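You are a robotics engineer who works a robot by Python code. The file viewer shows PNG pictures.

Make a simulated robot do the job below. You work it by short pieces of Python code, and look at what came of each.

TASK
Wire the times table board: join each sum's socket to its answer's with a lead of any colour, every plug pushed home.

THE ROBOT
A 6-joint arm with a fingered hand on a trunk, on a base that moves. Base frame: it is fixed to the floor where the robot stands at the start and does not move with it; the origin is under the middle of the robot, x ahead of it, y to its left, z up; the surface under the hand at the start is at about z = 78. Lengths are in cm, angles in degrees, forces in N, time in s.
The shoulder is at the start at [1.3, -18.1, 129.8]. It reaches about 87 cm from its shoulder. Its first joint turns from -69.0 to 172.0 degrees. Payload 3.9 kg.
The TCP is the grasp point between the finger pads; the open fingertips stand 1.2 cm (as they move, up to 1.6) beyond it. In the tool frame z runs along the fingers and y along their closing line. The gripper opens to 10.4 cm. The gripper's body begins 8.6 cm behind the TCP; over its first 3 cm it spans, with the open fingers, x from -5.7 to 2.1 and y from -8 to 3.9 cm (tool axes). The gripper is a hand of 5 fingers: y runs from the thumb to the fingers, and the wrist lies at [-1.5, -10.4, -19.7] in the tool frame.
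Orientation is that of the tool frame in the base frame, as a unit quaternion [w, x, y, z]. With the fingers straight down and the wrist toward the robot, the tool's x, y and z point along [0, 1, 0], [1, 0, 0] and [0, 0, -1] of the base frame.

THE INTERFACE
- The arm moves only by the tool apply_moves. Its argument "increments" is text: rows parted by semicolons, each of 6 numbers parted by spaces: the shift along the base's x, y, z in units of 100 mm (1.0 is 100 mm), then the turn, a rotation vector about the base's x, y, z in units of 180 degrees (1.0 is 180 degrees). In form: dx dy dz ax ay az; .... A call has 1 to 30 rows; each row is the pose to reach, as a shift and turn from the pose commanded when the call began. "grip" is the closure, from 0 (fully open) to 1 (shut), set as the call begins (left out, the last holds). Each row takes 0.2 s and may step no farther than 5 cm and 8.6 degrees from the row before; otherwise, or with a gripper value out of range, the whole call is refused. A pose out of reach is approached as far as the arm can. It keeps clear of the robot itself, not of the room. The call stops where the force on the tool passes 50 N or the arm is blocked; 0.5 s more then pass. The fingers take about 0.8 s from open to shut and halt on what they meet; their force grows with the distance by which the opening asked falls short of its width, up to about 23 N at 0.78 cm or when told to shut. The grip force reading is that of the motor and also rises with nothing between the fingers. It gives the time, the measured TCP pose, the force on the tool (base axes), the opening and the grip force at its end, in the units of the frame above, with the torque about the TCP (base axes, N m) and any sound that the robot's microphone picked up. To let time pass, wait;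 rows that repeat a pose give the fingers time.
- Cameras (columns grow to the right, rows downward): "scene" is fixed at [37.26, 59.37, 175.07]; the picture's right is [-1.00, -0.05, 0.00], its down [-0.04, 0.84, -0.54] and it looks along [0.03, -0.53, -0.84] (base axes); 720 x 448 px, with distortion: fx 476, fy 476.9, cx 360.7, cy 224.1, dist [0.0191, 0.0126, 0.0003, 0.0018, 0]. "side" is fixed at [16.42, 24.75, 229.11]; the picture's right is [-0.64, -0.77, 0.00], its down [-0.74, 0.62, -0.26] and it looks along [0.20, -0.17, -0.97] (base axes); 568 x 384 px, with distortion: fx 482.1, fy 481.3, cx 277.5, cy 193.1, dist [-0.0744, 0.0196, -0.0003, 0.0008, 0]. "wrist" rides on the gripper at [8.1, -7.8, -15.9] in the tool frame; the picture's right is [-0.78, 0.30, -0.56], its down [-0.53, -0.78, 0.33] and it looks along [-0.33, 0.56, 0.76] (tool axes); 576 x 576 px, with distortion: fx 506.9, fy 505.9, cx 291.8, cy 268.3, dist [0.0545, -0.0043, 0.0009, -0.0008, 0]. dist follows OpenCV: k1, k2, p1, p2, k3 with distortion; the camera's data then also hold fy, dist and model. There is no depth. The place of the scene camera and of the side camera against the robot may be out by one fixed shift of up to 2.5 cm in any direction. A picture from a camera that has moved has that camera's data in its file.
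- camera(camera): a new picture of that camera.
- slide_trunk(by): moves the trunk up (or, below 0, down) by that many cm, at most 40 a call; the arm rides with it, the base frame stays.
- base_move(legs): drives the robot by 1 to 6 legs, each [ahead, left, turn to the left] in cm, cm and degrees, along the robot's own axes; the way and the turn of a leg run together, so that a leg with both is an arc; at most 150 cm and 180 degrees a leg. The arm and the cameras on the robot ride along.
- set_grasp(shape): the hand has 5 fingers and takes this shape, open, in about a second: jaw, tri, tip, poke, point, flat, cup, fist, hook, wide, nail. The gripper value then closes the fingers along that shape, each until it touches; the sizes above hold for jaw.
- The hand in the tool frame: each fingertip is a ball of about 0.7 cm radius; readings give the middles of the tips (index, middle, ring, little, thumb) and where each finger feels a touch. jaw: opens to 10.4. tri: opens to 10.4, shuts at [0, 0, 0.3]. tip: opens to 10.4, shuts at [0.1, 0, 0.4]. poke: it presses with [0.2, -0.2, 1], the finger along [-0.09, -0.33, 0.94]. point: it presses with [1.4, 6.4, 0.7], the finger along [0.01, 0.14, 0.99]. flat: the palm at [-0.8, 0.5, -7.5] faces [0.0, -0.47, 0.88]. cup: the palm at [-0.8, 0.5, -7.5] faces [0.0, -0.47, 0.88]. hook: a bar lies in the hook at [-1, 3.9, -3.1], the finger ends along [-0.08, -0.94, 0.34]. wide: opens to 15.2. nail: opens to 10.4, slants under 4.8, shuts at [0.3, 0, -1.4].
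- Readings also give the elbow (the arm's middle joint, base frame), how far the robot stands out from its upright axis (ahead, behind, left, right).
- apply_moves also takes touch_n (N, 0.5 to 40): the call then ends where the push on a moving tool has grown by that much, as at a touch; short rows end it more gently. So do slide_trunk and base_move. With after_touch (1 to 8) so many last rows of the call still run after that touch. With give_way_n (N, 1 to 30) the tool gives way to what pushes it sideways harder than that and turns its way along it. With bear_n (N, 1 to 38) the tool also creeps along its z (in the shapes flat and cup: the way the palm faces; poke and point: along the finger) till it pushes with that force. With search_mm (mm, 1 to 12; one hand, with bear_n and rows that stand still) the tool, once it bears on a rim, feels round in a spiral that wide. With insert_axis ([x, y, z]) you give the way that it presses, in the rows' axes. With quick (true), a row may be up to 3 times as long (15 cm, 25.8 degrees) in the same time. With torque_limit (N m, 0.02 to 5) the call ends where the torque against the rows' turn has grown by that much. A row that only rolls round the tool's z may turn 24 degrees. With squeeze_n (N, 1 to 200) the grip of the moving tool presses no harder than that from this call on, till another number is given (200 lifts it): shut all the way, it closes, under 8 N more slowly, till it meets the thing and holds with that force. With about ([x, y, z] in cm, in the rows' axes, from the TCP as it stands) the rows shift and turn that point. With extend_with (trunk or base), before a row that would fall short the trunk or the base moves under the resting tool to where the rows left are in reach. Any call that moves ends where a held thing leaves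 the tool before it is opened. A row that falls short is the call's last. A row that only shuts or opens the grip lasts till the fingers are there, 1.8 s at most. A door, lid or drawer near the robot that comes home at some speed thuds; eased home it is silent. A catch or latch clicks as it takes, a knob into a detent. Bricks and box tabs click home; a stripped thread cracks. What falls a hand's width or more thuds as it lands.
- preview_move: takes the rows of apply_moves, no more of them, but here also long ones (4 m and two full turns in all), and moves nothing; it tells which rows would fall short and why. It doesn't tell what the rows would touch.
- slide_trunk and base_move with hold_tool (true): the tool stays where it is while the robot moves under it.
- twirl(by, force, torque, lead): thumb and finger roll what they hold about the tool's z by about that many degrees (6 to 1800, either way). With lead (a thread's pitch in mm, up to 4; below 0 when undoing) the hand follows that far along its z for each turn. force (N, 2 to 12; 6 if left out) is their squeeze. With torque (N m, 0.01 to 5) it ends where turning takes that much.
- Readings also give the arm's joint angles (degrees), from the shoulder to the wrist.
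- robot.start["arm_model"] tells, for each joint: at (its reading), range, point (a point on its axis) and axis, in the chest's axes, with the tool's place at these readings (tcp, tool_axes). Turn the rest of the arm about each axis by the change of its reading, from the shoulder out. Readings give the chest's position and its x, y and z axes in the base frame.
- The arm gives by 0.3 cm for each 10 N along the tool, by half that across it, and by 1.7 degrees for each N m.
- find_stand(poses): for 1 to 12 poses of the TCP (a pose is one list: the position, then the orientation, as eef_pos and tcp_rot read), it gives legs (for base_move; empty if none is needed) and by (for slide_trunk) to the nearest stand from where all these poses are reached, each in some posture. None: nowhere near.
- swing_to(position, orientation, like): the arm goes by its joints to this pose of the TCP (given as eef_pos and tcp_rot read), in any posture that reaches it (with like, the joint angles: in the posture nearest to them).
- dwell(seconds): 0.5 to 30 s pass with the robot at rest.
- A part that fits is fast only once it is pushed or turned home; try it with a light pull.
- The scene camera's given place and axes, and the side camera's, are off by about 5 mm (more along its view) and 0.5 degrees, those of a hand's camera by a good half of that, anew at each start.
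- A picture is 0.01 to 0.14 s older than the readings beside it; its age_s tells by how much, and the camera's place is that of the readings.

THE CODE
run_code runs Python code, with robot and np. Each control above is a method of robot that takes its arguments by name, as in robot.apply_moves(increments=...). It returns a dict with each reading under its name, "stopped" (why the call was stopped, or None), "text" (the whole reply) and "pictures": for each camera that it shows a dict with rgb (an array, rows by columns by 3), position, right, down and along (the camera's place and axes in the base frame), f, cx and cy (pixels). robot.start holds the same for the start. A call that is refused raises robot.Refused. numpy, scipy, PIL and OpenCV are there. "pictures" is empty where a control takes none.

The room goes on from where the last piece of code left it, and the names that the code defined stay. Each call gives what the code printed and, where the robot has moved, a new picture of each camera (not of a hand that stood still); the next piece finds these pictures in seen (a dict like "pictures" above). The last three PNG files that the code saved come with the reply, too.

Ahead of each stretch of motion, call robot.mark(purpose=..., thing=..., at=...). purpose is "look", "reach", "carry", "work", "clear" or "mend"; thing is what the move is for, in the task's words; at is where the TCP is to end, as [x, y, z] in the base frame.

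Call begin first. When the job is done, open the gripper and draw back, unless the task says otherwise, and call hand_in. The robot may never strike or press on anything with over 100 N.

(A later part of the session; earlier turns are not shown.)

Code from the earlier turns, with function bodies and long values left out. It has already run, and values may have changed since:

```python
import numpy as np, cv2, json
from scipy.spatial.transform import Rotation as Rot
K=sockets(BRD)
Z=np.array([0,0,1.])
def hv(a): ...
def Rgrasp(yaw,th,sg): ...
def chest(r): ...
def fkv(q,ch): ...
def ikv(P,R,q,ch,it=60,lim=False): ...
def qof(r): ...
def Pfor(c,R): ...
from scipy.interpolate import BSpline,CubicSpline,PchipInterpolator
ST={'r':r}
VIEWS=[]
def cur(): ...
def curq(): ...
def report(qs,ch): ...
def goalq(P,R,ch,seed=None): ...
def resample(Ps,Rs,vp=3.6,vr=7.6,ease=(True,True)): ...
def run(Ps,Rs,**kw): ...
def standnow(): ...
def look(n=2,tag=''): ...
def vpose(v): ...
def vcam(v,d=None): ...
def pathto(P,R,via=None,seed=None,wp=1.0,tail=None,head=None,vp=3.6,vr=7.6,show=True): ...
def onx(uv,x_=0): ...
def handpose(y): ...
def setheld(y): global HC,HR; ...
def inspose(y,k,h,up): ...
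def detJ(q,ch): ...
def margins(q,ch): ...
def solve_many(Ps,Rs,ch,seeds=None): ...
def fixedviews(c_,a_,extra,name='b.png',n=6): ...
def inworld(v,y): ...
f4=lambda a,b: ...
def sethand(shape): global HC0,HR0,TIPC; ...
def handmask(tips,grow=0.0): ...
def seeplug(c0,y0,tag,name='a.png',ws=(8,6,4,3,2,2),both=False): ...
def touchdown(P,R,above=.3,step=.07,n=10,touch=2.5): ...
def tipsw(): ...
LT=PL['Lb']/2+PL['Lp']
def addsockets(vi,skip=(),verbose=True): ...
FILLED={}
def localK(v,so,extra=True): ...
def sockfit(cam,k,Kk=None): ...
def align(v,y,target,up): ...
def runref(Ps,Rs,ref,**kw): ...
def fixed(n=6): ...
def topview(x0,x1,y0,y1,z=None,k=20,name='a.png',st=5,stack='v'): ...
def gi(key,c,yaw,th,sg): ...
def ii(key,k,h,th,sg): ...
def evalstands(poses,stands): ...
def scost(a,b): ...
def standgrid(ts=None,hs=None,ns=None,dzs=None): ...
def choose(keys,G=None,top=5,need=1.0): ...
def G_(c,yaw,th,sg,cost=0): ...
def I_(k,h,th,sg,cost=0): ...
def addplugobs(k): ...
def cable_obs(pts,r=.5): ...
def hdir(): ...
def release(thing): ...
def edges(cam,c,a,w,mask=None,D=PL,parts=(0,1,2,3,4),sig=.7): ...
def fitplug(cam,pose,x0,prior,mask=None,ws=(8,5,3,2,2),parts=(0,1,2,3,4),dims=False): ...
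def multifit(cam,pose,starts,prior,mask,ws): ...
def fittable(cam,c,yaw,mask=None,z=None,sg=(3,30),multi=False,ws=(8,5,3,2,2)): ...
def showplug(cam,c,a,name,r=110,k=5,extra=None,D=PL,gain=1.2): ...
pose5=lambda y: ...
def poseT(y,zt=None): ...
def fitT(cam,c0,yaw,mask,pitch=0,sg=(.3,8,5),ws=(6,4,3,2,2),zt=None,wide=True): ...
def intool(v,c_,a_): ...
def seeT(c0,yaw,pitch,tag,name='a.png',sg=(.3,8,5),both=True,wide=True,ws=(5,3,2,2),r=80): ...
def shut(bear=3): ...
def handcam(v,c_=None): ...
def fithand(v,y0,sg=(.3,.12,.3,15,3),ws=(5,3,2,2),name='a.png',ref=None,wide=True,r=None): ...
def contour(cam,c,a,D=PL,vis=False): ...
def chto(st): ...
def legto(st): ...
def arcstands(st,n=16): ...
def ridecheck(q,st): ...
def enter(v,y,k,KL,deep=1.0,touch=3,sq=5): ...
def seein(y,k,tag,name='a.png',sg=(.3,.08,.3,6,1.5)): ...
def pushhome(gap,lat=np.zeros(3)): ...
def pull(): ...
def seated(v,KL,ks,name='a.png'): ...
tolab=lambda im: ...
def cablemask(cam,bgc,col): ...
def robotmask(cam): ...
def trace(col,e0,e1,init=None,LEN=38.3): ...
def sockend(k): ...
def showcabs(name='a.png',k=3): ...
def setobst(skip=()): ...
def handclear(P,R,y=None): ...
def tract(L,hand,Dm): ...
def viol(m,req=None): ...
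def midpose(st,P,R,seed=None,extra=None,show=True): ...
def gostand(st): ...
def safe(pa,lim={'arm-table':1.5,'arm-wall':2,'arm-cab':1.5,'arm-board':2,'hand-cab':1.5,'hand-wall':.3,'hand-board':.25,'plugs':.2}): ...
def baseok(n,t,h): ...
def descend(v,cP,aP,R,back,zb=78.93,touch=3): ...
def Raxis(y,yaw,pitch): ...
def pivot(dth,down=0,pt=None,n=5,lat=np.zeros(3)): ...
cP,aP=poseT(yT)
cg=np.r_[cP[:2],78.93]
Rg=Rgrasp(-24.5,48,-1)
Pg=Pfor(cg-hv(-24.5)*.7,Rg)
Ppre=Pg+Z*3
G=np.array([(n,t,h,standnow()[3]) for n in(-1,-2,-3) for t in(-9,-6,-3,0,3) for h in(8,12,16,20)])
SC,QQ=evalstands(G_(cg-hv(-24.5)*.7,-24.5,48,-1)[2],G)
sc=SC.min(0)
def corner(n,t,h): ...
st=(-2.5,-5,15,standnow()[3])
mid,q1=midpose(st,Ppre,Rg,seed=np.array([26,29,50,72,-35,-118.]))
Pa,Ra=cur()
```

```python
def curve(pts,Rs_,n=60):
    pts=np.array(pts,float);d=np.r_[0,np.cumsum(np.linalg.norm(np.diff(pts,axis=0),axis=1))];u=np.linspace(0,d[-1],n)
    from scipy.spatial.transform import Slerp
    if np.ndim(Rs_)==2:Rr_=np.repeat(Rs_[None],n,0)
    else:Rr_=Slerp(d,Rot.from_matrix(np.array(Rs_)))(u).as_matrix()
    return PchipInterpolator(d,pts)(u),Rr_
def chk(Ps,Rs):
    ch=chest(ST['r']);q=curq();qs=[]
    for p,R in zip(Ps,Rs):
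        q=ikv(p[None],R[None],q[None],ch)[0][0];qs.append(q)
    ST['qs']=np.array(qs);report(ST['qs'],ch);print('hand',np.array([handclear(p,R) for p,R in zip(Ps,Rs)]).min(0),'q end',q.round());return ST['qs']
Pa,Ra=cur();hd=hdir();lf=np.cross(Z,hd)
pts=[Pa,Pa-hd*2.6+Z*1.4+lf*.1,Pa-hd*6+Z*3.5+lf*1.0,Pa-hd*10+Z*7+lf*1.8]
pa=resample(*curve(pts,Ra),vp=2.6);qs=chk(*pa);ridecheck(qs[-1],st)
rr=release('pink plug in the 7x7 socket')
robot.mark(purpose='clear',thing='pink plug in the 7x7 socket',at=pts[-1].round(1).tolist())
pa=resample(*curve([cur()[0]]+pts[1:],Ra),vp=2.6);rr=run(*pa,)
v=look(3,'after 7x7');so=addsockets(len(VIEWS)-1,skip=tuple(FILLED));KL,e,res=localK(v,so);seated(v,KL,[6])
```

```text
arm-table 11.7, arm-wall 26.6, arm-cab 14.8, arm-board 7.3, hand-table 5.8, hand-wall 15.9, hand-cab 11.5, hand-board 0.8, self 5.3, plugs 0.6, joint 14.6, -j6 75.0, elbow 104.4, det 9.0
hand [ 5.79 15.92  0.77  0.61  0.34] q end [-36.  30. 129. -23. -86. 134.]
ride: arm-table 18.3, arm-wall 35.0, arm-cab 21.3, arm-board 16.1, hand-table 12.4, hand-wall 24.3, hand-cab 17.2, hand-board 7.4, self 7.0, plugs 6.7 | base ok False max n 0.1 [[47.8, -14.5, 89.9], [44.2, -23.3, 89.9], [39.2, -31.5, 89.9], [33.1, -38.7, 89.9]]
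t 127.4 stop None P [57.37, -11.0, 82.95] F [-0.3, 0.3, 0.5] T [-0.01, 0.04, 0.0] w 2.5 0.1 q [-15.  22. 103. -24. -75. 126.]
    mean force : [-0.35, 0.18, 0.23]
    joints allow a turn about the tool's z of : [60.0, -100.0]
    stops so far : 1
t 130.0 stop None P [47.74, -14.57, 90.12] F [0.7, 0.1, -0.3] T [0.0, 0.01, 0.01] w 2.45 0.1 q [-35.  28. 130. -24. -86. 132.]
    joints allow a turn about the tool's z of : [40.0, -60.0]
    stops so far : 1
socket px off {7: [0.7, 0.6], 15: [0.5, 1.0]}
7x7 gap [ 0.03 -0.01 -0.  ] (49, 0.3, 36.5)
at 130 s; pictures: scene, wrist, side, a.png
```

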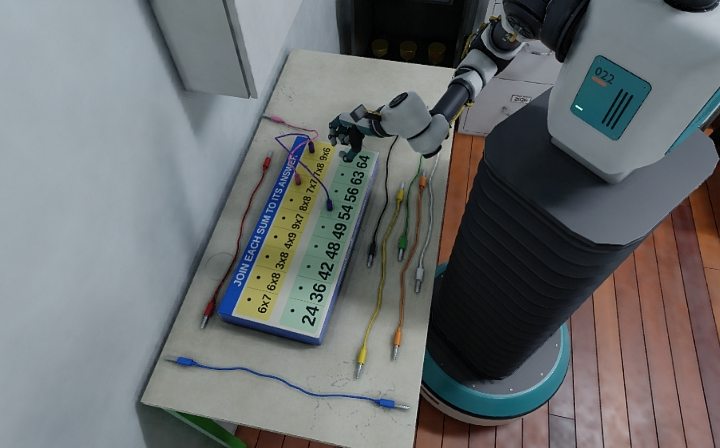

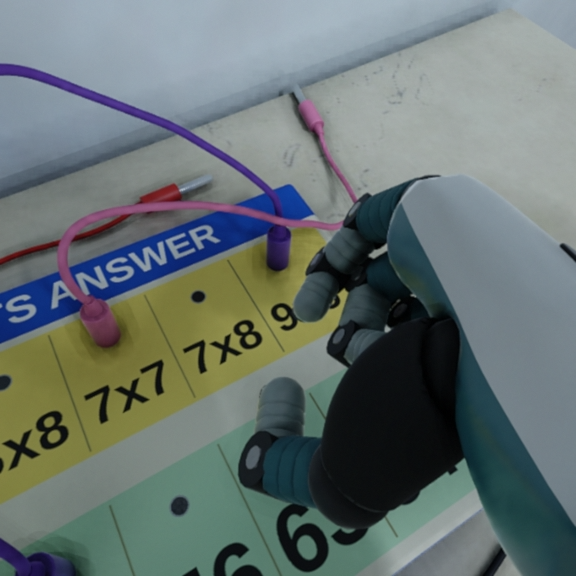

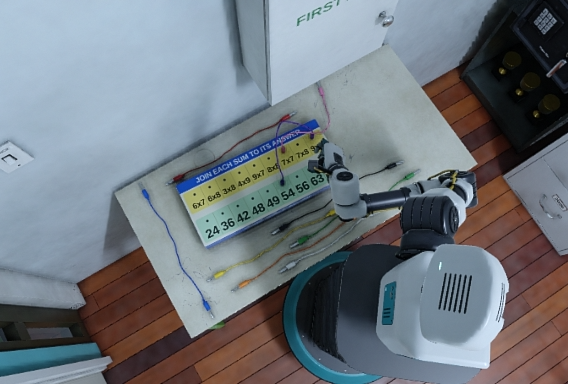

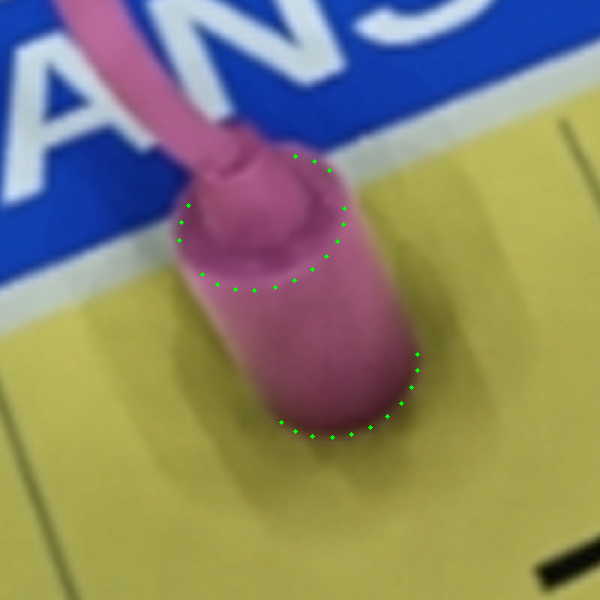

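```python
yT,qq=fitT(vcam(v),cP,-24.5,np.zeros((576,576),bool),2,(.5,10,6));cP,aP=poseT(yT);print(yT,qq)
cg=np.r_[cP[:2],78.93];Rg=Rgrasp(yT[2],48,-1);Pg=Pfor(cg-hv(yT[2])*.7,Rg);Ppre=Pg+Z*3
robot.mark(purpose='reach',thing='free plug of the pink lead',at=Ppre.round(1).tolist())
rr=gostand(st)
fixed();trace('pink',sockend(6),(cP-aP*1.35,-aP));setobst()
pa=pathto(Ppre,Rg,seed=[24,29,57,61,-33,-103],tail=Z*2-hv(yT[2])*1,wp=.6);print(safe(pa),pa[0][::3].round(1).tolist())
```

```text
[ 66.55 -35.96 -24.22   2.49] (63, 0.25, 50.0)
t 131.9 stop None P [33.17, -38.91, 90.12] F [-0.6, 0.5, 1.0] T [0.03, 0.01, 0.02] w 2.45 0.0 q [-35.  28. 130. -24. -86. 132.]
    stops so far : 1
stand [-2.61 -4.8  14.9   0.12]
pink cost 11 top [ 58.3 -14.5  90. ]
q0 [-36.  29. 129. -24. -86. 133.] q1 [ 20.  30.  65.  55. -35. -94.]
arm-table 12.8, arm-wall 14.1, arm-cab 8.0, arm-board 13.4, hand-table 5.2, hand-wall 5.0, hand-cab 10.7, hand-board 5.5, self 6.9, plugs 5.6, joint 14.9, -j6 34.9, elbow 65.3, det 9.3
[[33.2, -38.9, 90.1], [37.8, -38.1, 88.9], [42.0, -37.6, 88.1], [46.2, -37.3, 87.3], [50.3, -37.1, 86.5], [54.5, -36.9, 85.7], [58.7, -36.6, 84.7], [62.7, -36.3, 83.8]]
25 rows; preview: every row is in reach
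True [[33.7, -38.8, 90.0], [37.5, -38.1, 89.0], [41.7, -37.6, 88.2], [45.8, -37.3, 87.4], [50.1, -37.1, 86.6], [54.8, -36.9, 85.6], [59.8, -36.6, 84.5], [64.7, -36.0, 83.4], [67.0, -36.1, 81.1]]
at 132 s; pictures: scene, wrist, side
```

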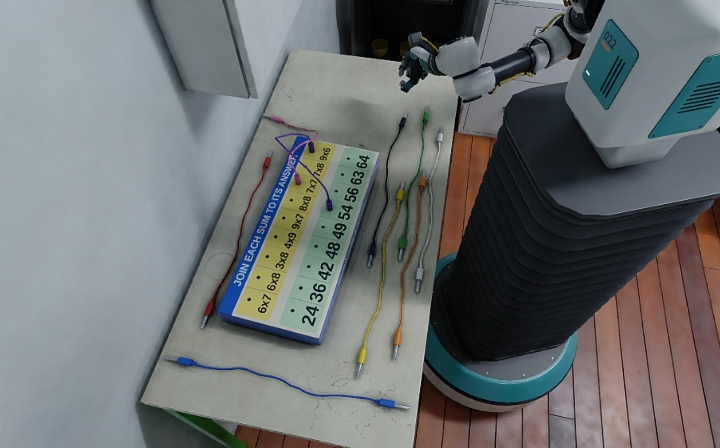

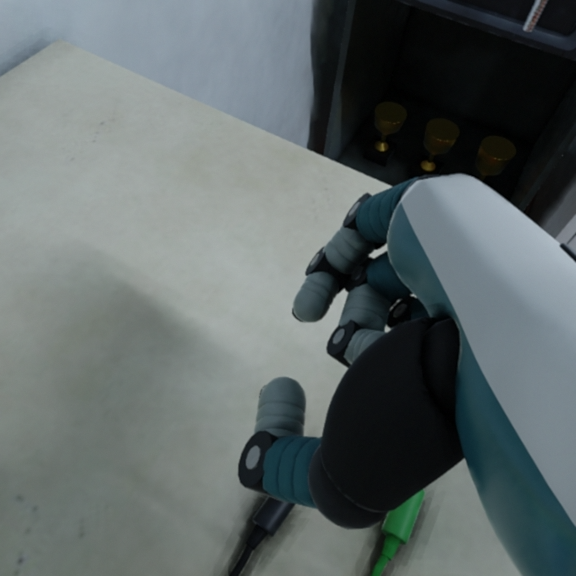

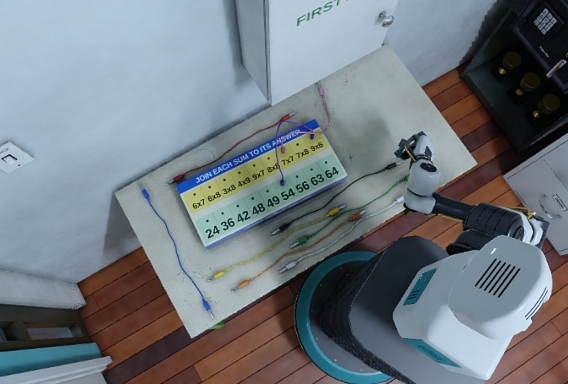

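```python
print('cord clear',min(handclear(p,R)[4] for p,R in zip(*pa)))
rr=run(*pa)
c2,a2,yT=seeT(cP,yT[2],2.5,'pinkL pre')
print(c2-cP)
```

```text
cord clear 3.4723116182734772
t 138.0 stop None P [66.97, -36.03, 81.08] F [-0.3, 0.5, 0.7] T [0.0, 0.0, -0.02] w 2.45 0.1 q [  23.   29.   59.   59.  -34. -101.]
    joints allow a turn about the tool's z of : [40.0, -70.0]
    stops so far : 1
pinkL pre plug [ 66.43 -35.99  78.8 ] yaw -23.9 pitch -1.1 (71, 0.29, 45.2) in tool [  2.12  -0.08   1.24 132.91   0.1 ]
[-0.12 -0.02 -0.03]
at 138 s; pictures: scene, wrist, side, a.png
```

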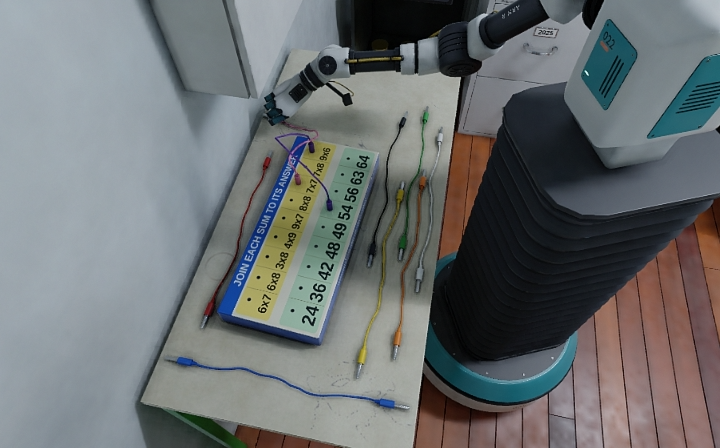

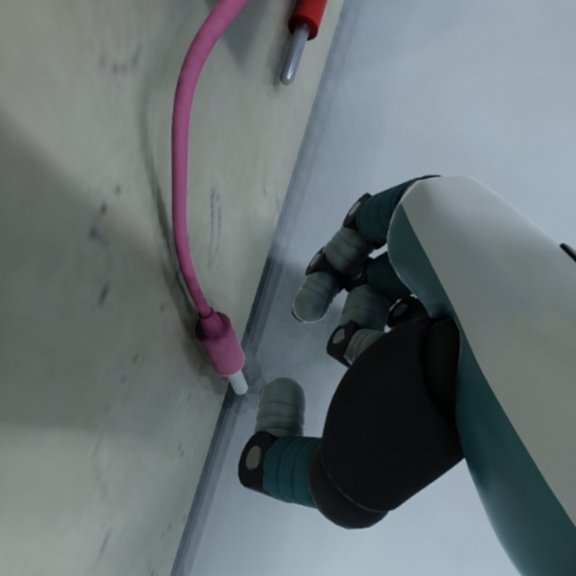

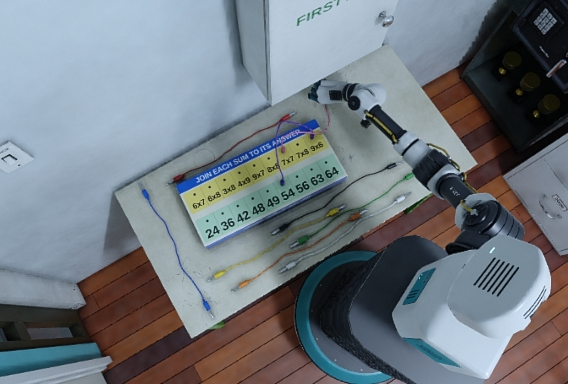

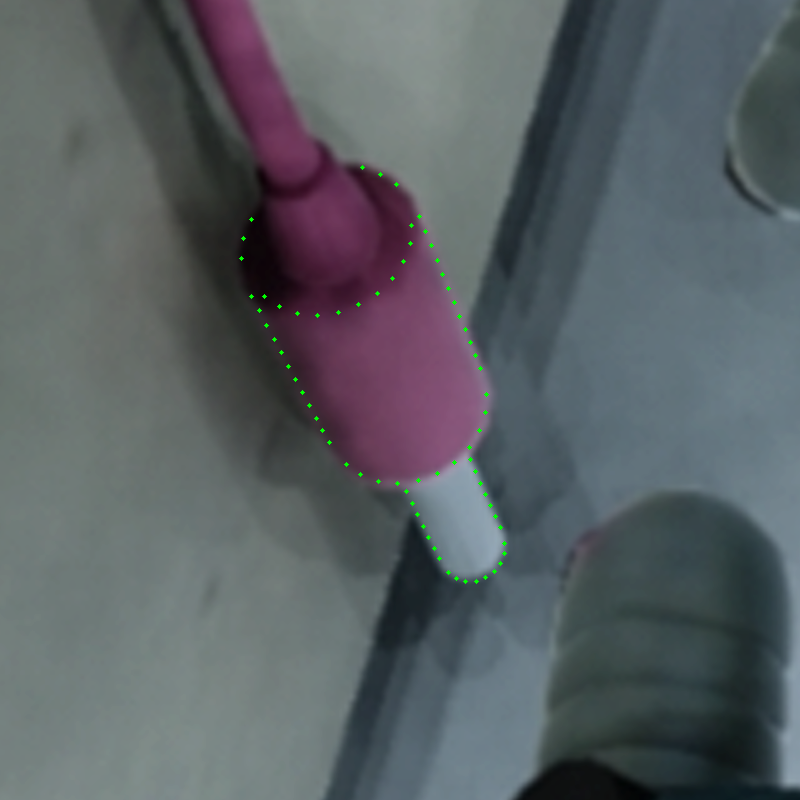

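```python
Rg=Rgrasp(yT[2],48,-1)
rr=descend(VIEWS[-1],c2,a2,Rg,.7)
rr=shut()
v=look(2,'pinkL held');y0=intool(v,c2,a2);print(y0);y0[1]=-.12;yh0=fithand(v,y0,sg=(.15,.06,.15,2,1.5));setheld(yh0)
```

```text
clear [ 0.19  4.13  4.13 10.39  1.62]
t 140.3 stop None P [66.85, -36.09, 78.01] F [-0.6, -0.1, 0.8] T [0.02, -0.01, -0.01] w 2.45 0.1 q [  27.   28.   49.   67.  -32. -112.]
    touch : [[0.64, 1.59, -0.61], None, None, None, None]
    joints allow a turn about the tool's z of : [30.0, -40.0]
    stops so far : 1
target [ 66.92 -36.09  78.13] tips [[66.52, -33.76, 78.81], [64.87, -37.44, 78.87]]
t 142.1 stop None P [67.07, -35.82, 78.07] F [1.0, 1.0, 1.7] T [0.01, 0.05, -0.02] w 0.99 5.5 q [  28.   28.   48.   67.  -32. -113.]
    mean force : [0.39, 1.24, 3.25]
    touch : [[0.36, 0.6, -0.85], None, None, None, [0.26, -0.75, -1.42]]
    joints allow a turn about the tool's z of : [30.0, -50.0]
    stops so far : 1
[0.32, 1.12, -1.34] [0.33, -1.36, -1.47] [[66.42878265704279, -34.30714345999156, 78.74268522240688], [65.32057127200218, -36.52836686286392, 78.81640171037604]]
[ -0.1   -0.08  -0.81 133.55   0.19]
in hand [ -0.06  -0.09  -0.94 132.46   0.07] (41, 0.27, 29.2) tip [-3.   -0.09  2.27] pinch [ 0.33 -0.12 -1.41]
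at 142 s; pictures: scene, wrist, side, a.png
```

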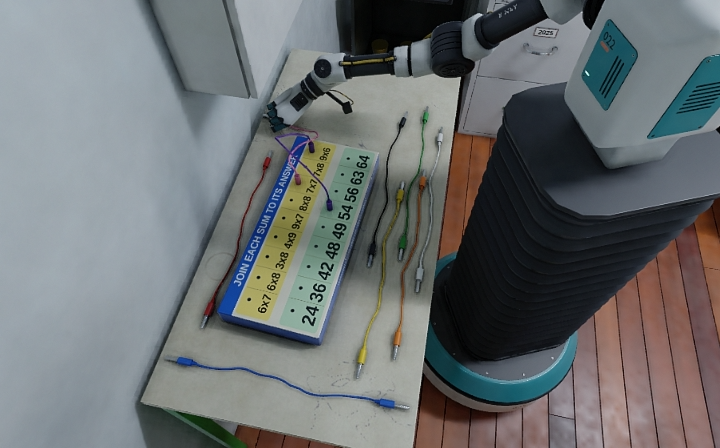

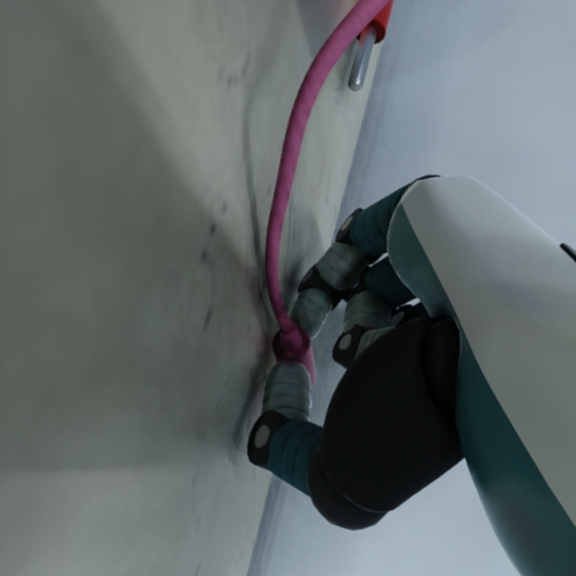

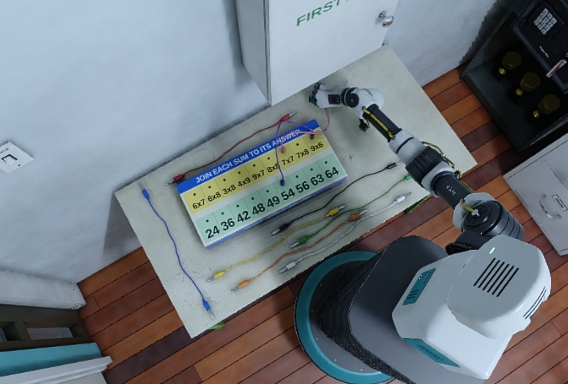

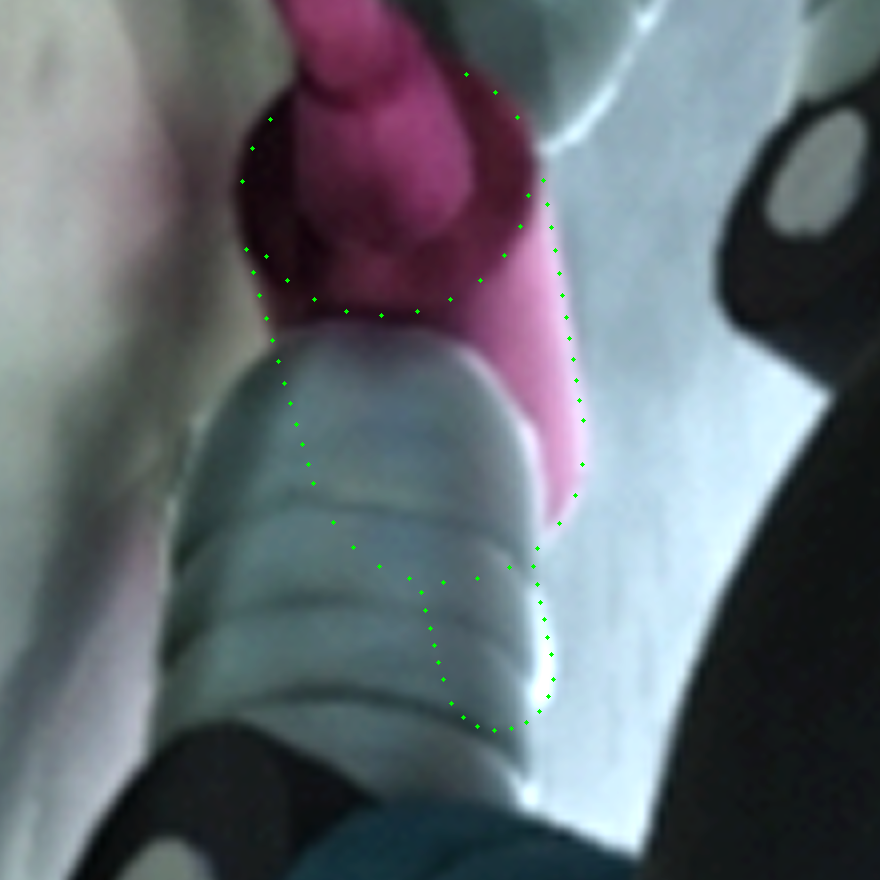

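```python
setobst(skip=('pink',))
z0=standnow()[3]
G2=np.array([(n,t,h,z0) for n in(-6,-9,-12,-15) for t in(30,34,38,42) for h in(10,15,20,25,30)])
for h in(-33,-40):
  po=[inspose(yh0,13,h,1.5),inspose(yh0,13,h,-1.2)]+I_(13,h,58,-1)[2]
  SC,QQ=evalstands(po,G2);sc=SC.min(0)
  for j in np.argsort(-sc+.02*G2[:,1])[:8]:print(h,G2[j].round(0),sc[j].round(1),QQ[0,j].round(),QQ[1,j].round())
```

```text
-33 [-15.  42.  20.   0.] 2.6 [ 14.  27.  71. -28. -90. 151.] [ 14.  25.  65. -29. -86. 154.]
-33 [-15.  42.  25.   0.] 2.3 [  6.  33.  76. -20. -93. 157.] [  7.  31.  71. -22. -89. 158.]
-33 [-12.  42.  20.   0.] 2.2 [  8.  27.  79. -26. -93. 153.] [  8.  26.  74. -28. -89. 155.]
-33 [-15.  38.  25.   0.] 2.0 [ 10.  28.  75. -25. -95. 155.] [ 11.  26.  70. -27. -91. 157.]
-33 [-15.  38.  20.   0.] 2.0 [ 17.  22.  70. -33. -91. 151.] [ 17.  21.  65. -34. -88. 154.]
-33 [-12.  38.  20.   0.] 1.9 [ 11.  22.  78. -32. -95. 151.] [ 11.  20.  73. -33. -91. 154.]
-33 [-15.  42.  15.   0.] 1.9 [ 20.  21.  65. -35. -86. 148.] [ 21.  19.  60. -36. -82. 152.]
-33 [-15.  34.  25.   0.] 1.8 [ 14.  23.  73. -31. -97. 154.] [ 14.  21.  68. -32. -93. 157.]
-40 [-15.  42.  20.   0.] 2.3 [ 19.  25.  65. -29. -93. 155.] [ 19.  24.  59. -31. -89. 158.]
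-40 [-15.  38.  20.   0.] 2.0 [ 21.  20.  64. -34. -95. 155.] [ 22.  19.  58. -35. -91. 159.]
-40 [-15.  42.  15.   0.] 2.0 [ 25.  19.  59. -36. -90. 153.] [ 25.  18.  53. -37. -86. 156.]
-40 [-15.  42.  25.   0.] 1.8 [ 11.  32.  70. -21. -97. 159.] [ 12.  30.  65. -23. -93. 161.]
-40 [-12.  42.  15.   0.] 1.7 [ 18.  20.  69. -35. -93. 152.] [ 19.  18.  63. -36. -90. 155.]
-40 [-12.  42.  20.   0.] 1.7 [ 12.  26.  74. -28. -97. 156.] [ 13.  24.  69. -29. -93. 158.]
-40 [-9. 42. 15.  0.] 1.7 [ 12.  20.  77. -34. -97. 152.] [ 13.  19.  72. -35. -93. 155.]
-40 [-15.  38.  25.   0.] 1.5 [ 15.  27.  69. -27. -99. 158.] [ 15.  25.  64. -28. -95. 161.]
at 142 s; pictures: none, as the robot has not moved
```

```python
st2=(-14,39,20,z0);ch2,Rz,tz=chto(st2)
Ph,Rh=inspose(yh0,13,-36,1.5);qh=goalq(Ph,Rh,ch2,[18,23,68,-31,-93,153]);print(Ph,qh.round())
def preimg(P,R,st):
    _,Rz,tz=chto(st);return Rz.T@(P-tz),Rz.T@R
for Pe in([45,6,91],[44,8,91],[43,8,92]):
    Pe=np.array(Pe,float);Pm,Rm=preimg(Pe,Rh,st2);qm=goalq(Pe,Rh,ch2,qh);print(Pe,Pm,qm.round());ridecheck(qm,st2)
    pp=np.array([fkv(qm[None],chto(s_)[0])[0][0] for s_ in arcstands(st2)]);print('dist',np.linalg.norm(pp-K[6]-Z*2.7,axis=1).round(), 'corner',max(corner(*s_[:3]) for s_ in arcstands(st2)))
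```

```text
[50.52  0.99 88.32] [ 16.  23.  70. -32. -94. 153.]
[45.  6. 91.] [ 46.41 -43.49  91.  ] [   9.   18.   88.  -37. -105.  150.]
ride: arm-table 14.2, arm-wall 25.5, arm-cab 11.4, arm-board 11.0, hand-table 9.2, hand-wall 21.7, hand-cab 7.4, hand-board 4.2, self 3.2, plugs 3.0 | base ok True max n -2.6 [[46.4, -43.5, 91.0], [46.4, -27.0, 91.0], [45.9, -10.5, 91.0], [45.0, 6.0, 91.0]]
dist [35. 32. 29. 26. 23. 20. 18. 15. 14. 12. 12. 13. 14. 16. 19. 21.] corner 17.441252892130944
[44.  8. 91.] [ 45.58 -41.41  91.  ] [   8.   14.   90.  -40. -106.  149.]
ride: arm-table 13.7, arm-wall 26.7, arm-cab 12.6, arm-board 11.0, hand-table 9.2, hand-wall 22.9, hand-cab 8.6, hand-board 4.2, self 2.2, plugs 3.6 | base ok True max n -2.6 [[45.6, -41.4, 91.0], [45.5, -24.9, 91.0], [45.0, -8.5, 91.0], [44.0, 8.0, 91.0]]
dist [33. 30. 27. 24. 21. 19. 17. 15. 14. 13. 13. 14. 16. 18. 21. 23.] corner 17.441252892130944
[43.  8. 92.] [ 44.59 -41.32  92.  ] [   7.   15.   94.  -40. -108.  148.]
ride: arm-table 13.9, arm-wall 27.7, arm-cab 13.5, arm-board 12.0, hand-table 10.2, hand-wall 23.9, hand-cab 9.6, hand-board 5.2, self 2.3, plugs 5.0 | base ok True max n -2.6 [[44.6, -41.3, 92.0], [44.5, -24.9, 92.0], [44.0, -8.4, 92.0], [43.0, 8.0, 92.0]]
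dist [34. 31. 28. 25. 22. 20. 18. 16. 15. 14. 15. 16. 17. 19. 22. 24.] corner 17.441252892130944
at 142 s; pictures: none, as the robot has not moved
```

```python
for st2 in[(-14,38,15,z0),(-14,36,17,z0),(-15,35,20,z0)]:
  ch2=chto(st2)[0];print(st2);qh=goalq(Ph,Rh,ch2,[18,23,68,-31,-93,153]);report(qh[None],ch2);print(qh.round())
  for Pe,h in(([46,8,91],-15),([46,9,91],0)):
    Pe=np.array(Pe,float);Re=inspose(yh0,13,h,0)[1];Pm,Rm=preimg(Pe,Re,st2);qm=goalq(Pe,Re,ch2,qh);print(' ',Pe,h,Pm,qm.round());ridecheck(qm,st2)
    pp=np.array([fkv(qm[None],chto(s_)[0])[0][0] for s_ in arcstands(st2)]);print('  dist',np.linalg.norm(pp-K[6]-Z*2.7,axis=1).round()[::3])
```

```text
(-14, 38, 15, np.float64(0.030000000000001137))
arm-table 13.4, arm-wall 29.4, arm-cab 26.5, arm-board 8.7, hand-table 6.5, hand-wall 25.1, hand-cab 21.8, hand-board 1.5, self 3.1, plugs 3.0, joint 21.4, -j6 90.4, elbow 64.5, det 40.3
[ 22.  15.  64. -39. -90. 151.]
  [46.  8. 91.] -15 [ 50.78 -36.02  91.  ] [  6.  11.  94. -41. -87. 133.]
ride: arm-table 13.3, arm-wall 27.6, arm-cab 14.8, arm-board 11.2, hand-table 9.2, hand-wall 20.6, hand-cab 8.8, hand-board 4.2, self 1.0, plugs 1.9 | base ok True max n -2.6 [[50.8, -36.0, 91.0], [49.2, -21.3, 91.0], [47.6, -6.7, 91.0], [46.0, 8.0, 91.0]]
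  dist [27. 19. 12. 11. 15. 22.]
  [46.  9. 91.] 0 [ 50.78 -35.02  91.  ] [ -1.  15. 102. -34. -77. 125.]
ride: arm-table 13.6, arm-wall 29.7, arm-cab 16.9, arm-board 11.6, hand-table 9.2, hand-wall 20.6, hand-cab 11.2, hand-board 4.2, self 2.2, plugs 2.1 | base ok True max n -2.6 [[50.8, -35.0, 91.0], [49.2, -20.3, 91.0], [47.6, -5.7, 91.0], [46.0, 9.0, 91.0]]
  dist [26. 18. 12. 11. 16. 23.]
(-14, 36, 17, np.float64(0.030000000000001137))
arm-table 13.4, arm-wall 29.3, arm-cab 26.5, arm-board 8.8, hand-table 6.5, hand-wall 25.1, hand-cab 21.8, hand-board 1.5, self 3.0, plugs 3.0, joint 20.4, -j6 92.6, elbow 65.8, det 40.4
[ 22.  15.  66. -39. -93. 152.]
  [46.  8. 91.] -15 [ 50.01 -35.92  91.  ] [  5.  10.  95. -43. -88. 134.]
ride: arm-table 13.2, arm-wall 28.0, arm-cab 15.1, arm-board 11.2, hand-table 9.2, hand-wall 21.3, hand-cab 9.2, hand-board 4.2, self 0.8, plugs 1.9 | base ok True max n -2.6 [[50.0, -35.9, 91.0], [48.8, -21.3, 91.0], [47.5, -6.6, 91.0], [46.0, 8.0, 91.0]]
  dist [27. 19. 12. 11. 15. 22.]
  [46.  9. 91.] 0 [ 50.05 -34.92  91.  ] [ -2.  14. 102. -36. -79. 126.]
ride: arm-table 13.5, arm-wall 30.2, arm-cab 17.3, arm-board 11.7, hand-table 9.2, hand-wall 21.5, hand-cab 11.7, hand-board 4.2, self 1.9, plugs 2.1 | base ok True max n -2.6 [[50.0, -34.9, 91.0], [48.9, -20.3, 91.0], [47.5, -5.6, 91.0], [46.0, 9.0, 91.0]]
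  dist [26. 18. 12. 11. 16. 23.]
(-15, 35, 20, np.float64(0.030000000000001137))
arm-table 13.4, arm-wall 29.2, arm-cab 26.4, arm-board 8.9, hand-table 6.5, hand-wall 25.1, hand-cab 21.8, hand-board 1.5, self 3.7, plugs 3.0, joint 18.8, -j6 93.9, elbow 65.5, det 39.5
[ 21.  18.  66. -37. -94. 153.]
  [46.  8. 91.] -15 [ 49.5  -37.94  91.  ] [  5.  13.  95. -40. -91. 136.]
ride: arm-table 13.4, arm-wall 27.7, arm-cab 14.7, arm-board 11.1, hand-table 9.2, hand-wall 21.4, hand-cab 8.9, hand-board 4.2, self 1.6, plugs 1.8 | base ok True max n -2.6 [[49.5, -37.9, 91.0], [48.8, -22.6, 91.0], [47.6, -7.3, 91.0], [46.0, 8.0, 91.0]]
  dist [29. 20. 13. 11. 15. 22.]
  [46.  9. 91.] 0 [ 49.58 -36.94  91.  ] [ -2.  16. 102. -34. -81. 129.]
ride: arm-table 13.7, arm-wall 30.0, arm-cab 17.2, arm-board 11.5, hand-table 9.2, hand-wall 21.7, hand-cab 11.4, hand-board 4.2, self 2.8, plugs 1.9 | base ok True max n -2.6 [[49.6, -36.9, 91.0], [48.8, -21.6, 91.0], [47.6, -6.3, 91.0], [46.0, 9.0, 91.0]]
  dist [28. 19. 13. 11. 15. 23.]
at 142 s; pictures: none, as the robot has not moved
```

```python
st2=(-15,36,20,z0);ch2=chto(st2)[0];qh=goalq(Ph,Rh,ch2,[18,23,68,-31,-93,153])
Pe=np.array([44,10.5,91.]);Re=inspose(yh0,13,8,0)[1];Pm,Rm=preimg(Pe,Re,st2);qm=goalq(Pe,Re,ch2,qh);print(Pm,qm.round());ridecheck(qm,st2)
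pp=np.array([fkv(qm[None],chto(s_)[0])[0][0] for s_ in arcstands(st2)]);print('  dist',np.linalg.norm(pp-K[6]-Z*2.7,axis=1).round()[::3])
pa=pathto(Pm,Rm,seed=qm,head=Z*1.6-hv(-24)*.5,via=[(60,-36,85.5)],wp=.8,vp=2.6);print(safe(pa))
c_,a_=handpose(yh0)
for p,R in list(zip(*pa))[::3]:print(p.round(1),'cord exit',(-R@a_).round(2),'d %.0f'%np.linalg.norm(p-K[6]-Z*2.7))
```

```text
[ 47.48 -36.24  91.  ] [-10.  19. 109. -30. -76. 126.]
ride: arm-table 14.8, arm-wall 33.1, arm-cab 20.0, arm-board 12.5, hand-table 9.2, hand-wall 23.5, hand-cab 14.7, hand-board 4.2, self 3.7, plugs 3.7 | base ok True max n -2.6 [[47.5, -36.2, 91.0], [46.8, -20.6, 91.0], [45.6, -5.0, 91.0], [44.0, 10.5, 91.0]]
  dist [28. 20. 13. 13. 18. 26.]
q0 [  25.   28.   54.   63.  -33. -106.] q1 [-10.  19. 109. -30. -76. 126.]
arm-table 9.4, arm-wall 13.5, arm-cab 8.0, arm-board 11.3, hand-table 1.5, hand-wall 1.5, hand-cab 9.1, hand-board 3.9, self 3.7, plugs 9.8, joint 34.9, -j6 32.6, elbow 54.4, det 15.7
[[66.6, -35.6, 79.7], [65.0, -35.9, 81.6], [62.9, -36.0, 83.5], [60.6, -36.0, 85.3], [58.2, -36.0, 86.8], [55.8, -36.0, 88.0], [53.3, -36.0, 89.2], [50.6, -36.0, 90.1]]
26 rows; preview: every row is in reach
True
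[ 66.8 -35.7  78.9] cord exit [-0.91  0.41  0.  ] d 28
[ 65.  -35.9  81.6] cord exit [-0.8   0.57  0.19] d 27
[ 62.4 -36.   83.9] cord exit [-0.58  0.71  0.4 ] d 26
[ 59.7 -36.   85.8] cord exit [-0.31  0.76  0.57] d 25
[ 57.2 -36.   87.3] cord exit [-0.07  0.7   0.71] d 25
[ 54.7 -36.   88.5] cord exit [0.1  0.56 0.82] d 25
[ 52.4 -36.   89.5] cord exit [0.16 0.36 0.92] d 26
[ 49.9 -36.   90.3] cord exit [0.11 0.15 0.98] d 27
[ 47.7 -36.2  90.9] cord exit [0.01 0.01 1.  ] d 28
at 142 s; pictures: scene, wrist, side
```

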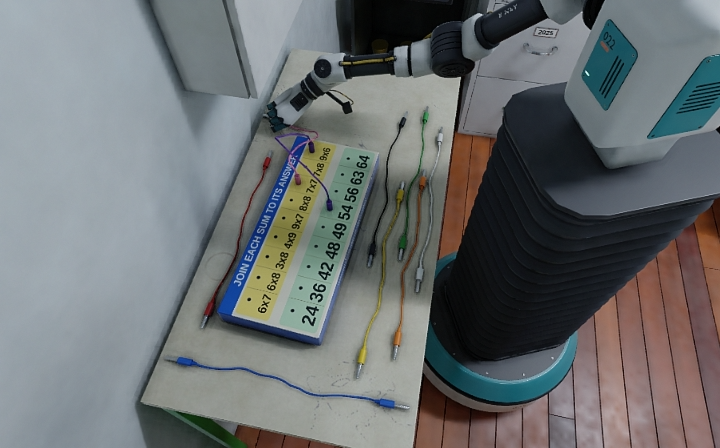

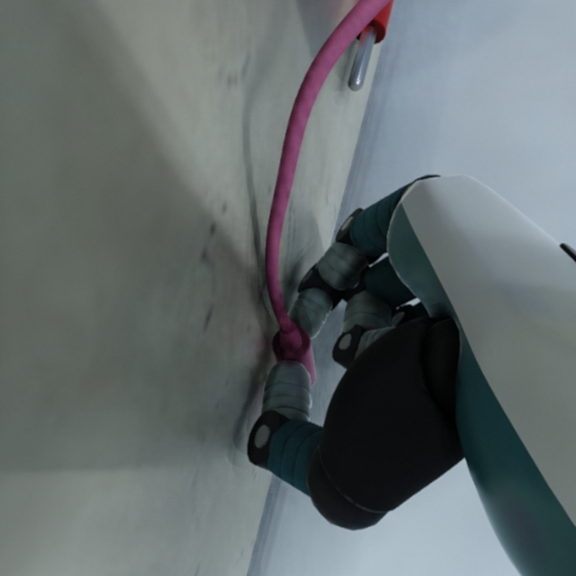

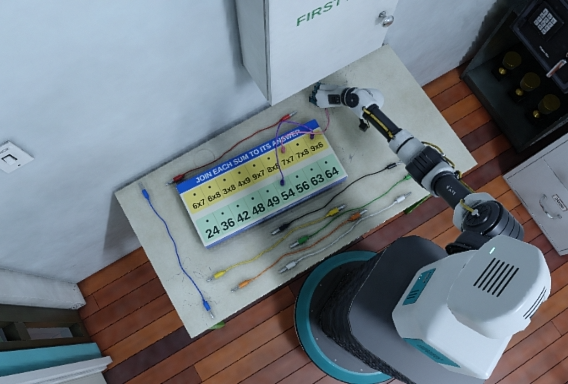

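```python
robot.mark(purpose='carry',thing='pink lead to the 49 socket',at=Ph.round(1).tolist())
rr=run(*pa)
v=look(2,'pinkL up');yh=fithand(v,yh0,sg=(.15,.06,.15,8,2),name='b.png')
```

```text
t 148.3 stop None P [47.35, -36.44, 90.96] F [-0.1, 0.1, -0.5] T [0.02, 0.01, 0.05] w 0.89 2.7 q [-10.  19. 110. -31. -77. 125.]
    touch : [[0.39, 0.56, -1.04], None, None, None, [0.33, -0.73, -1.38]]
    joints allow a turn about the tool's z of : [60.0, -120.0]
    stops so far : 1
in hand [ -0.08  -0.13  -0.91 137.09   0.37] (40, 0.41, 26.3) tip [-3.27 -0.1   2.05] pinch [ 0.27 -0.15 -1.36]
at 148 s; pictures: scene, wrist, side, b.png
```

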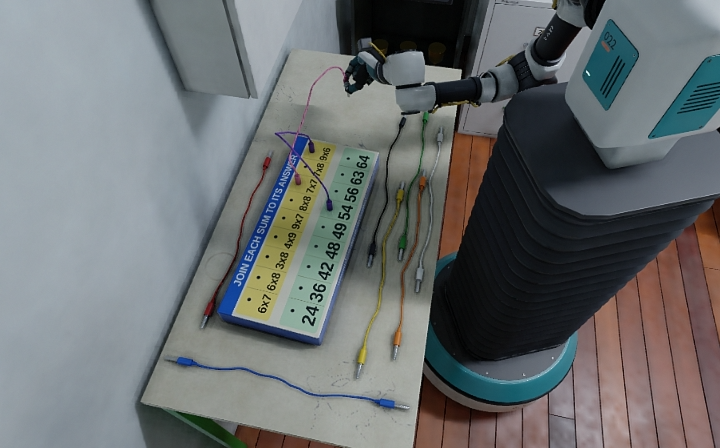

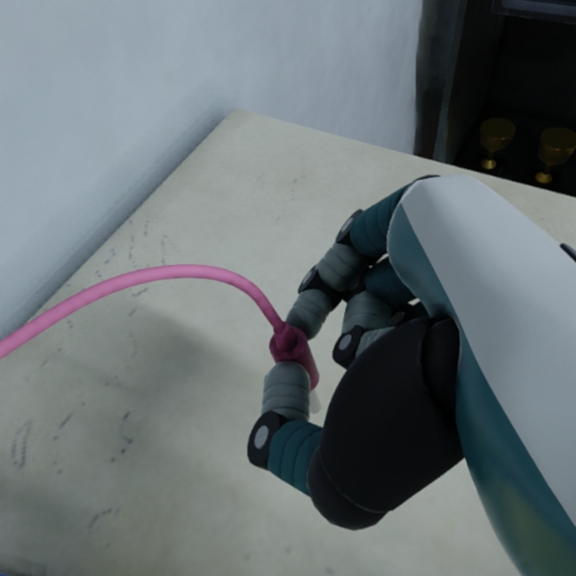

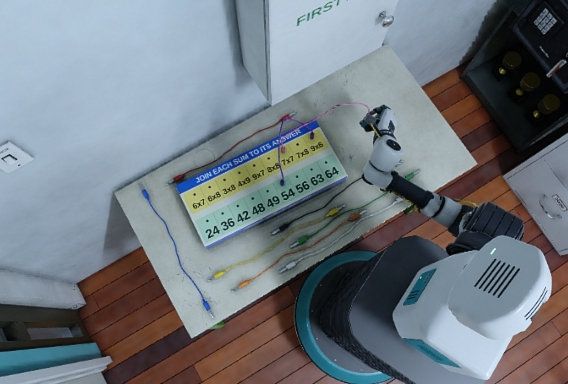

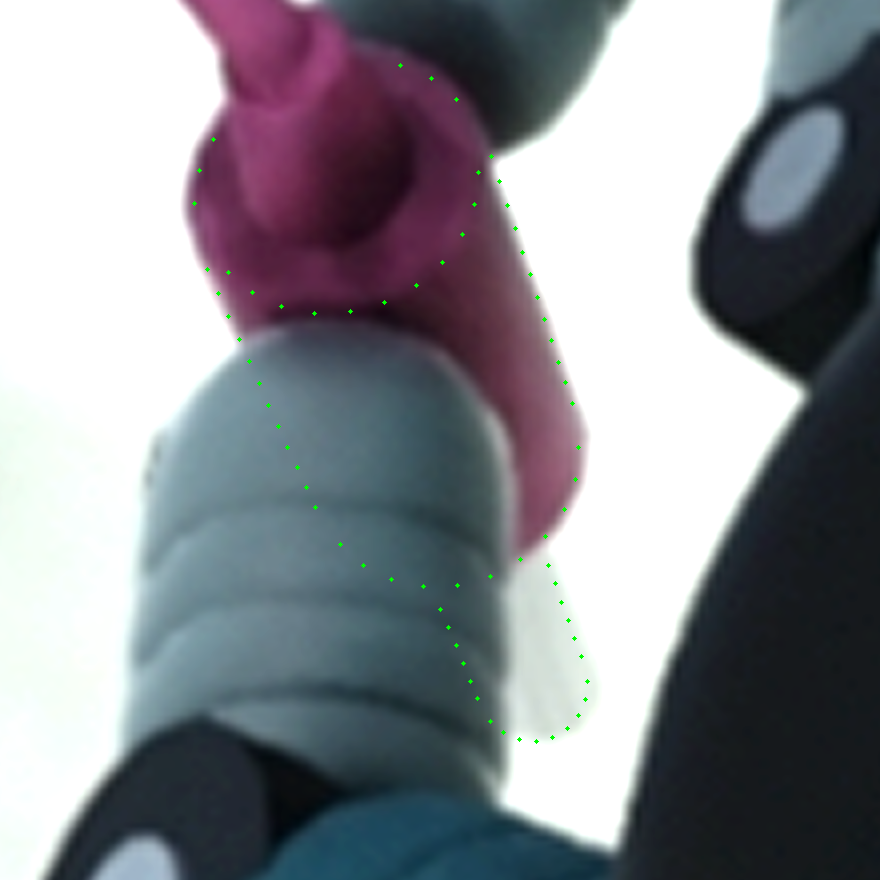

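```python
setheld(yh);ridecheck(curq(),st2)
rr=gostand(st2)
v=look(2,'pinkL rode');yh=fithand(v,yh,sg=(.15,.06,.15,8,2),name='b.png')
so=addsockets(len(VIEWS)-1,skip=tuple(FILLED));KL,e,res=localK(v,so);print(e,res)
```

```text
ride: arm-table 14.8, arm-wall 33.1, arm-cab 20.0, arm-board 12.6, hand-table 9.1, hand-wall 23.6, hand-cab 14.7, hand-board 4.1, self 3.8, plugs 4.1 | base ok True max n -2.6 [[47.3, -36.4, 91.0], [46.6, -20.8, 91.0], [45.5, -5.3, 91.0], [43.9, 10.3, 91.0]]
t 151.4 stop None P [43.65, 10.5, 91.04] F [0.0, -0.4, -0.2] T [-0.02, -0.02, 0.0] w 0.88 2.7 q [ -9.  19. 110. -31. -77. 125.]
    touch : [[0.4, 0.6, -1.21], None, None, None, [0.28, -0.73, -1.46]]
    stops so far : 1
stand [-14.93  36.39  19.7   -0.03]
in hand [ -0.07  -0.14  -0.89 137.35  -0.84] (37, 0.49, 25.9) tip [-3.27 -0.21  2.06] pinch [ 0.27 -0.15 -1.36]
socket px off {2: [3.5, 1.1], 3: [3.0, 1.2], 4: [2.6, 1.4], 5: [2.3, 1.5], 10: [3.9, 0.4], 11: [3.3, 0.8], 12: [2.7, 1.0], 15: [1.7, 1.4], 16: [1.6, 1.5]}
[-0.04 -0.07 -0.12  0.02  0.13 -0.04] [[-0.   0. ]
 [-0.1  0. ]
 [-0.   0. ]
 [ 0.  -0. ]
 [-0.1  0. ]
 [-0.1 -0. ]
 [-0.   0. ]
 [ 0.1 -0.1]
 [ 0.1 -0.1]]
at 151 s; pictures: scene, wrist, side, b.png
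```

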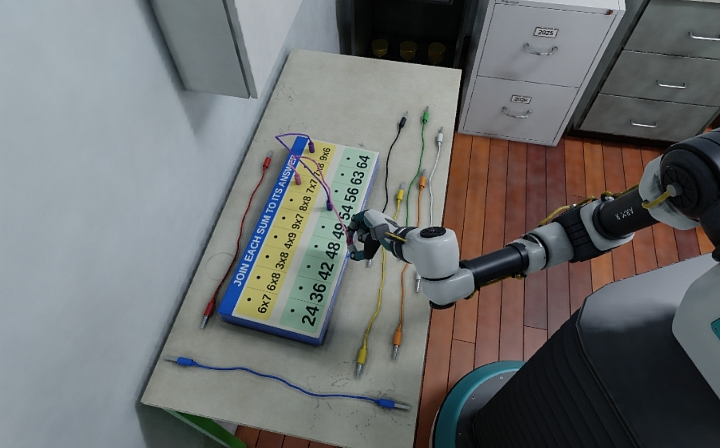

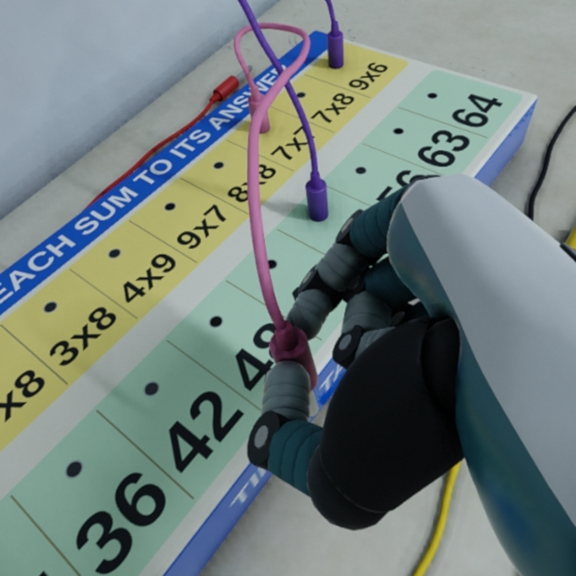

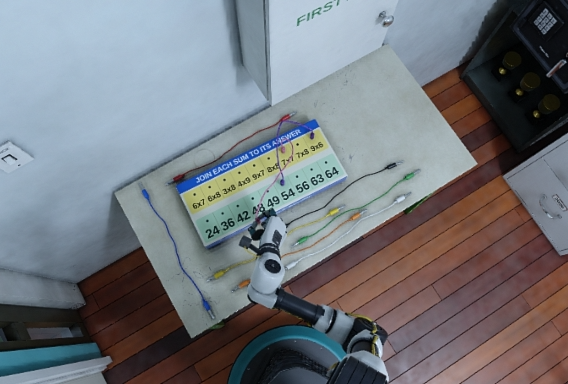

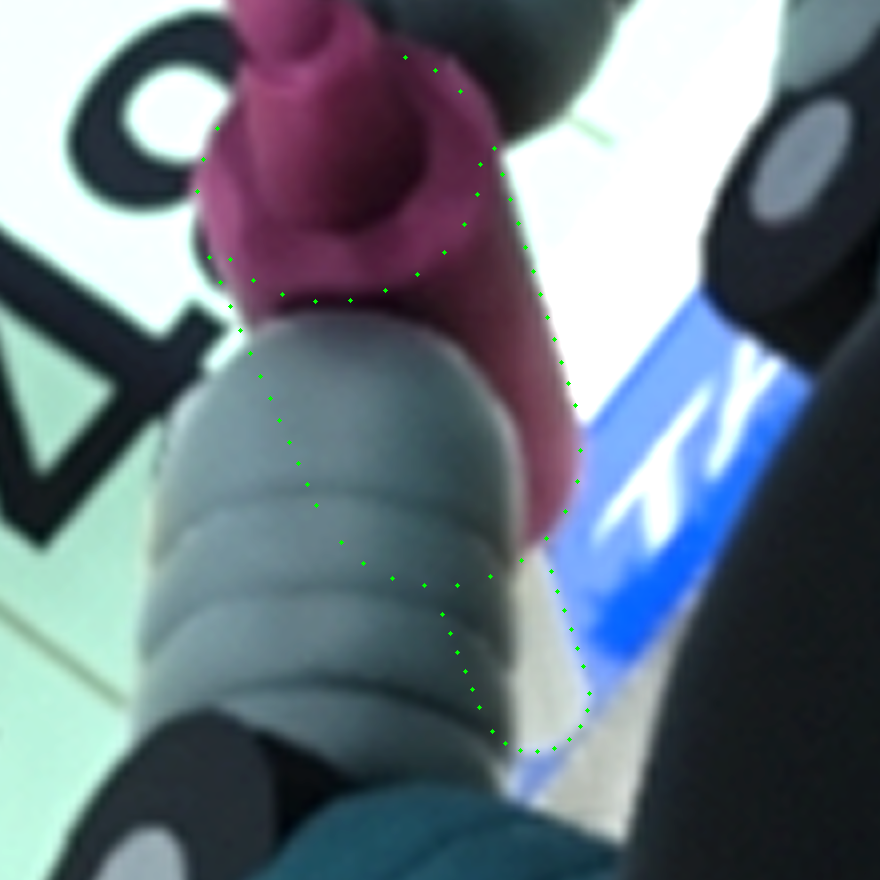

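```python
Ph,Rh=inspose(yh,KL[13],-36,1.0)
pa=pathto(Ph,Rh,seed=qh,tail=Z*1.0,vp=2.6);ok=safe(pa)
if ok:
    robot.mark(purpose='carry',thing='pink lead to the 49 socket',at=Ph.round(1).tolist())
    rr=run(*pa)
    v=look(3,'pinkL hover');yh=fithand(v,yh,sg=(.15,.06,.15,8,2),name='b.png')
    so=addsockets(len(VIEWS)-1,skip=tuple(FILLED));KL,e,res=localK(v,so);print(e)
    cw,aw=inworld(v,yh);print('tip-socket',cw+aw*LT-KL[13],aw)
```

```text
q0 [-10.  20. 110. -30. -77. 125.] q1 [ 19.  18.  66. -40. -92. 157.]
arm-table 12.1, arm-wall 30.2, arm-cab 27.8, arm-board 7.9, hand-table 6.9, hand-wall 25.3, hand-cab 23.3, hand-board 1.9, self 3.3, plugs 3.1, joint 15.4, -j6 76.7, elbow 65.9, det 20.4
[[43.6, 10.5, 91.0], [44.5, 9.3, 90.7], [45.4, 8.1, 90.4], [46.2, 6.8, 90.2], [47.1, 5.6, 89.9], [48.0, 4.4, 89.6], [48.8, 3.2, 89.3], [49.7, 2.0, 89.0]]
9 rows; preview: every row is in reach
t 154.2 stop None P [50.52, 0.87, 87.52] F [0.2, -0.2, -0.3] T [0.0, -0.03, -0.03] w 0.88 3.1 q [ 19.  18.  64. -41. -91. 158.]
    touch : [[0.37, 0.58, -1.32], None, None, None, [0.39, -0.84, -1.4]]
    joints allow a turn about the tool's z of : [20.0, -150.0]
    stops so far : 1
in hand [ -0.05  -0.15  -0.9  134.88  -0.99] (39, 0.49, 24.1) tip [-3.12 -0.23  2.19] pinch [ 0.27 -0.15 -1.36]
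socket px off {4: [0.5, 1.6], 5: [0.7, 1.3], 7: [0.9, 0.9], 12: [0.6, 2.8], 16: [0.8, 1.0], 17: [0.9, 0.9]}
[ 0.02  0.07 -0.01  0.04  0.01 -0.09]
tip-socket [ 0.17 -0.02  0.71] [ 0.03 -0.02 -1.  ]
at 154 s; pictures: scene, wrist, side, b.png
```

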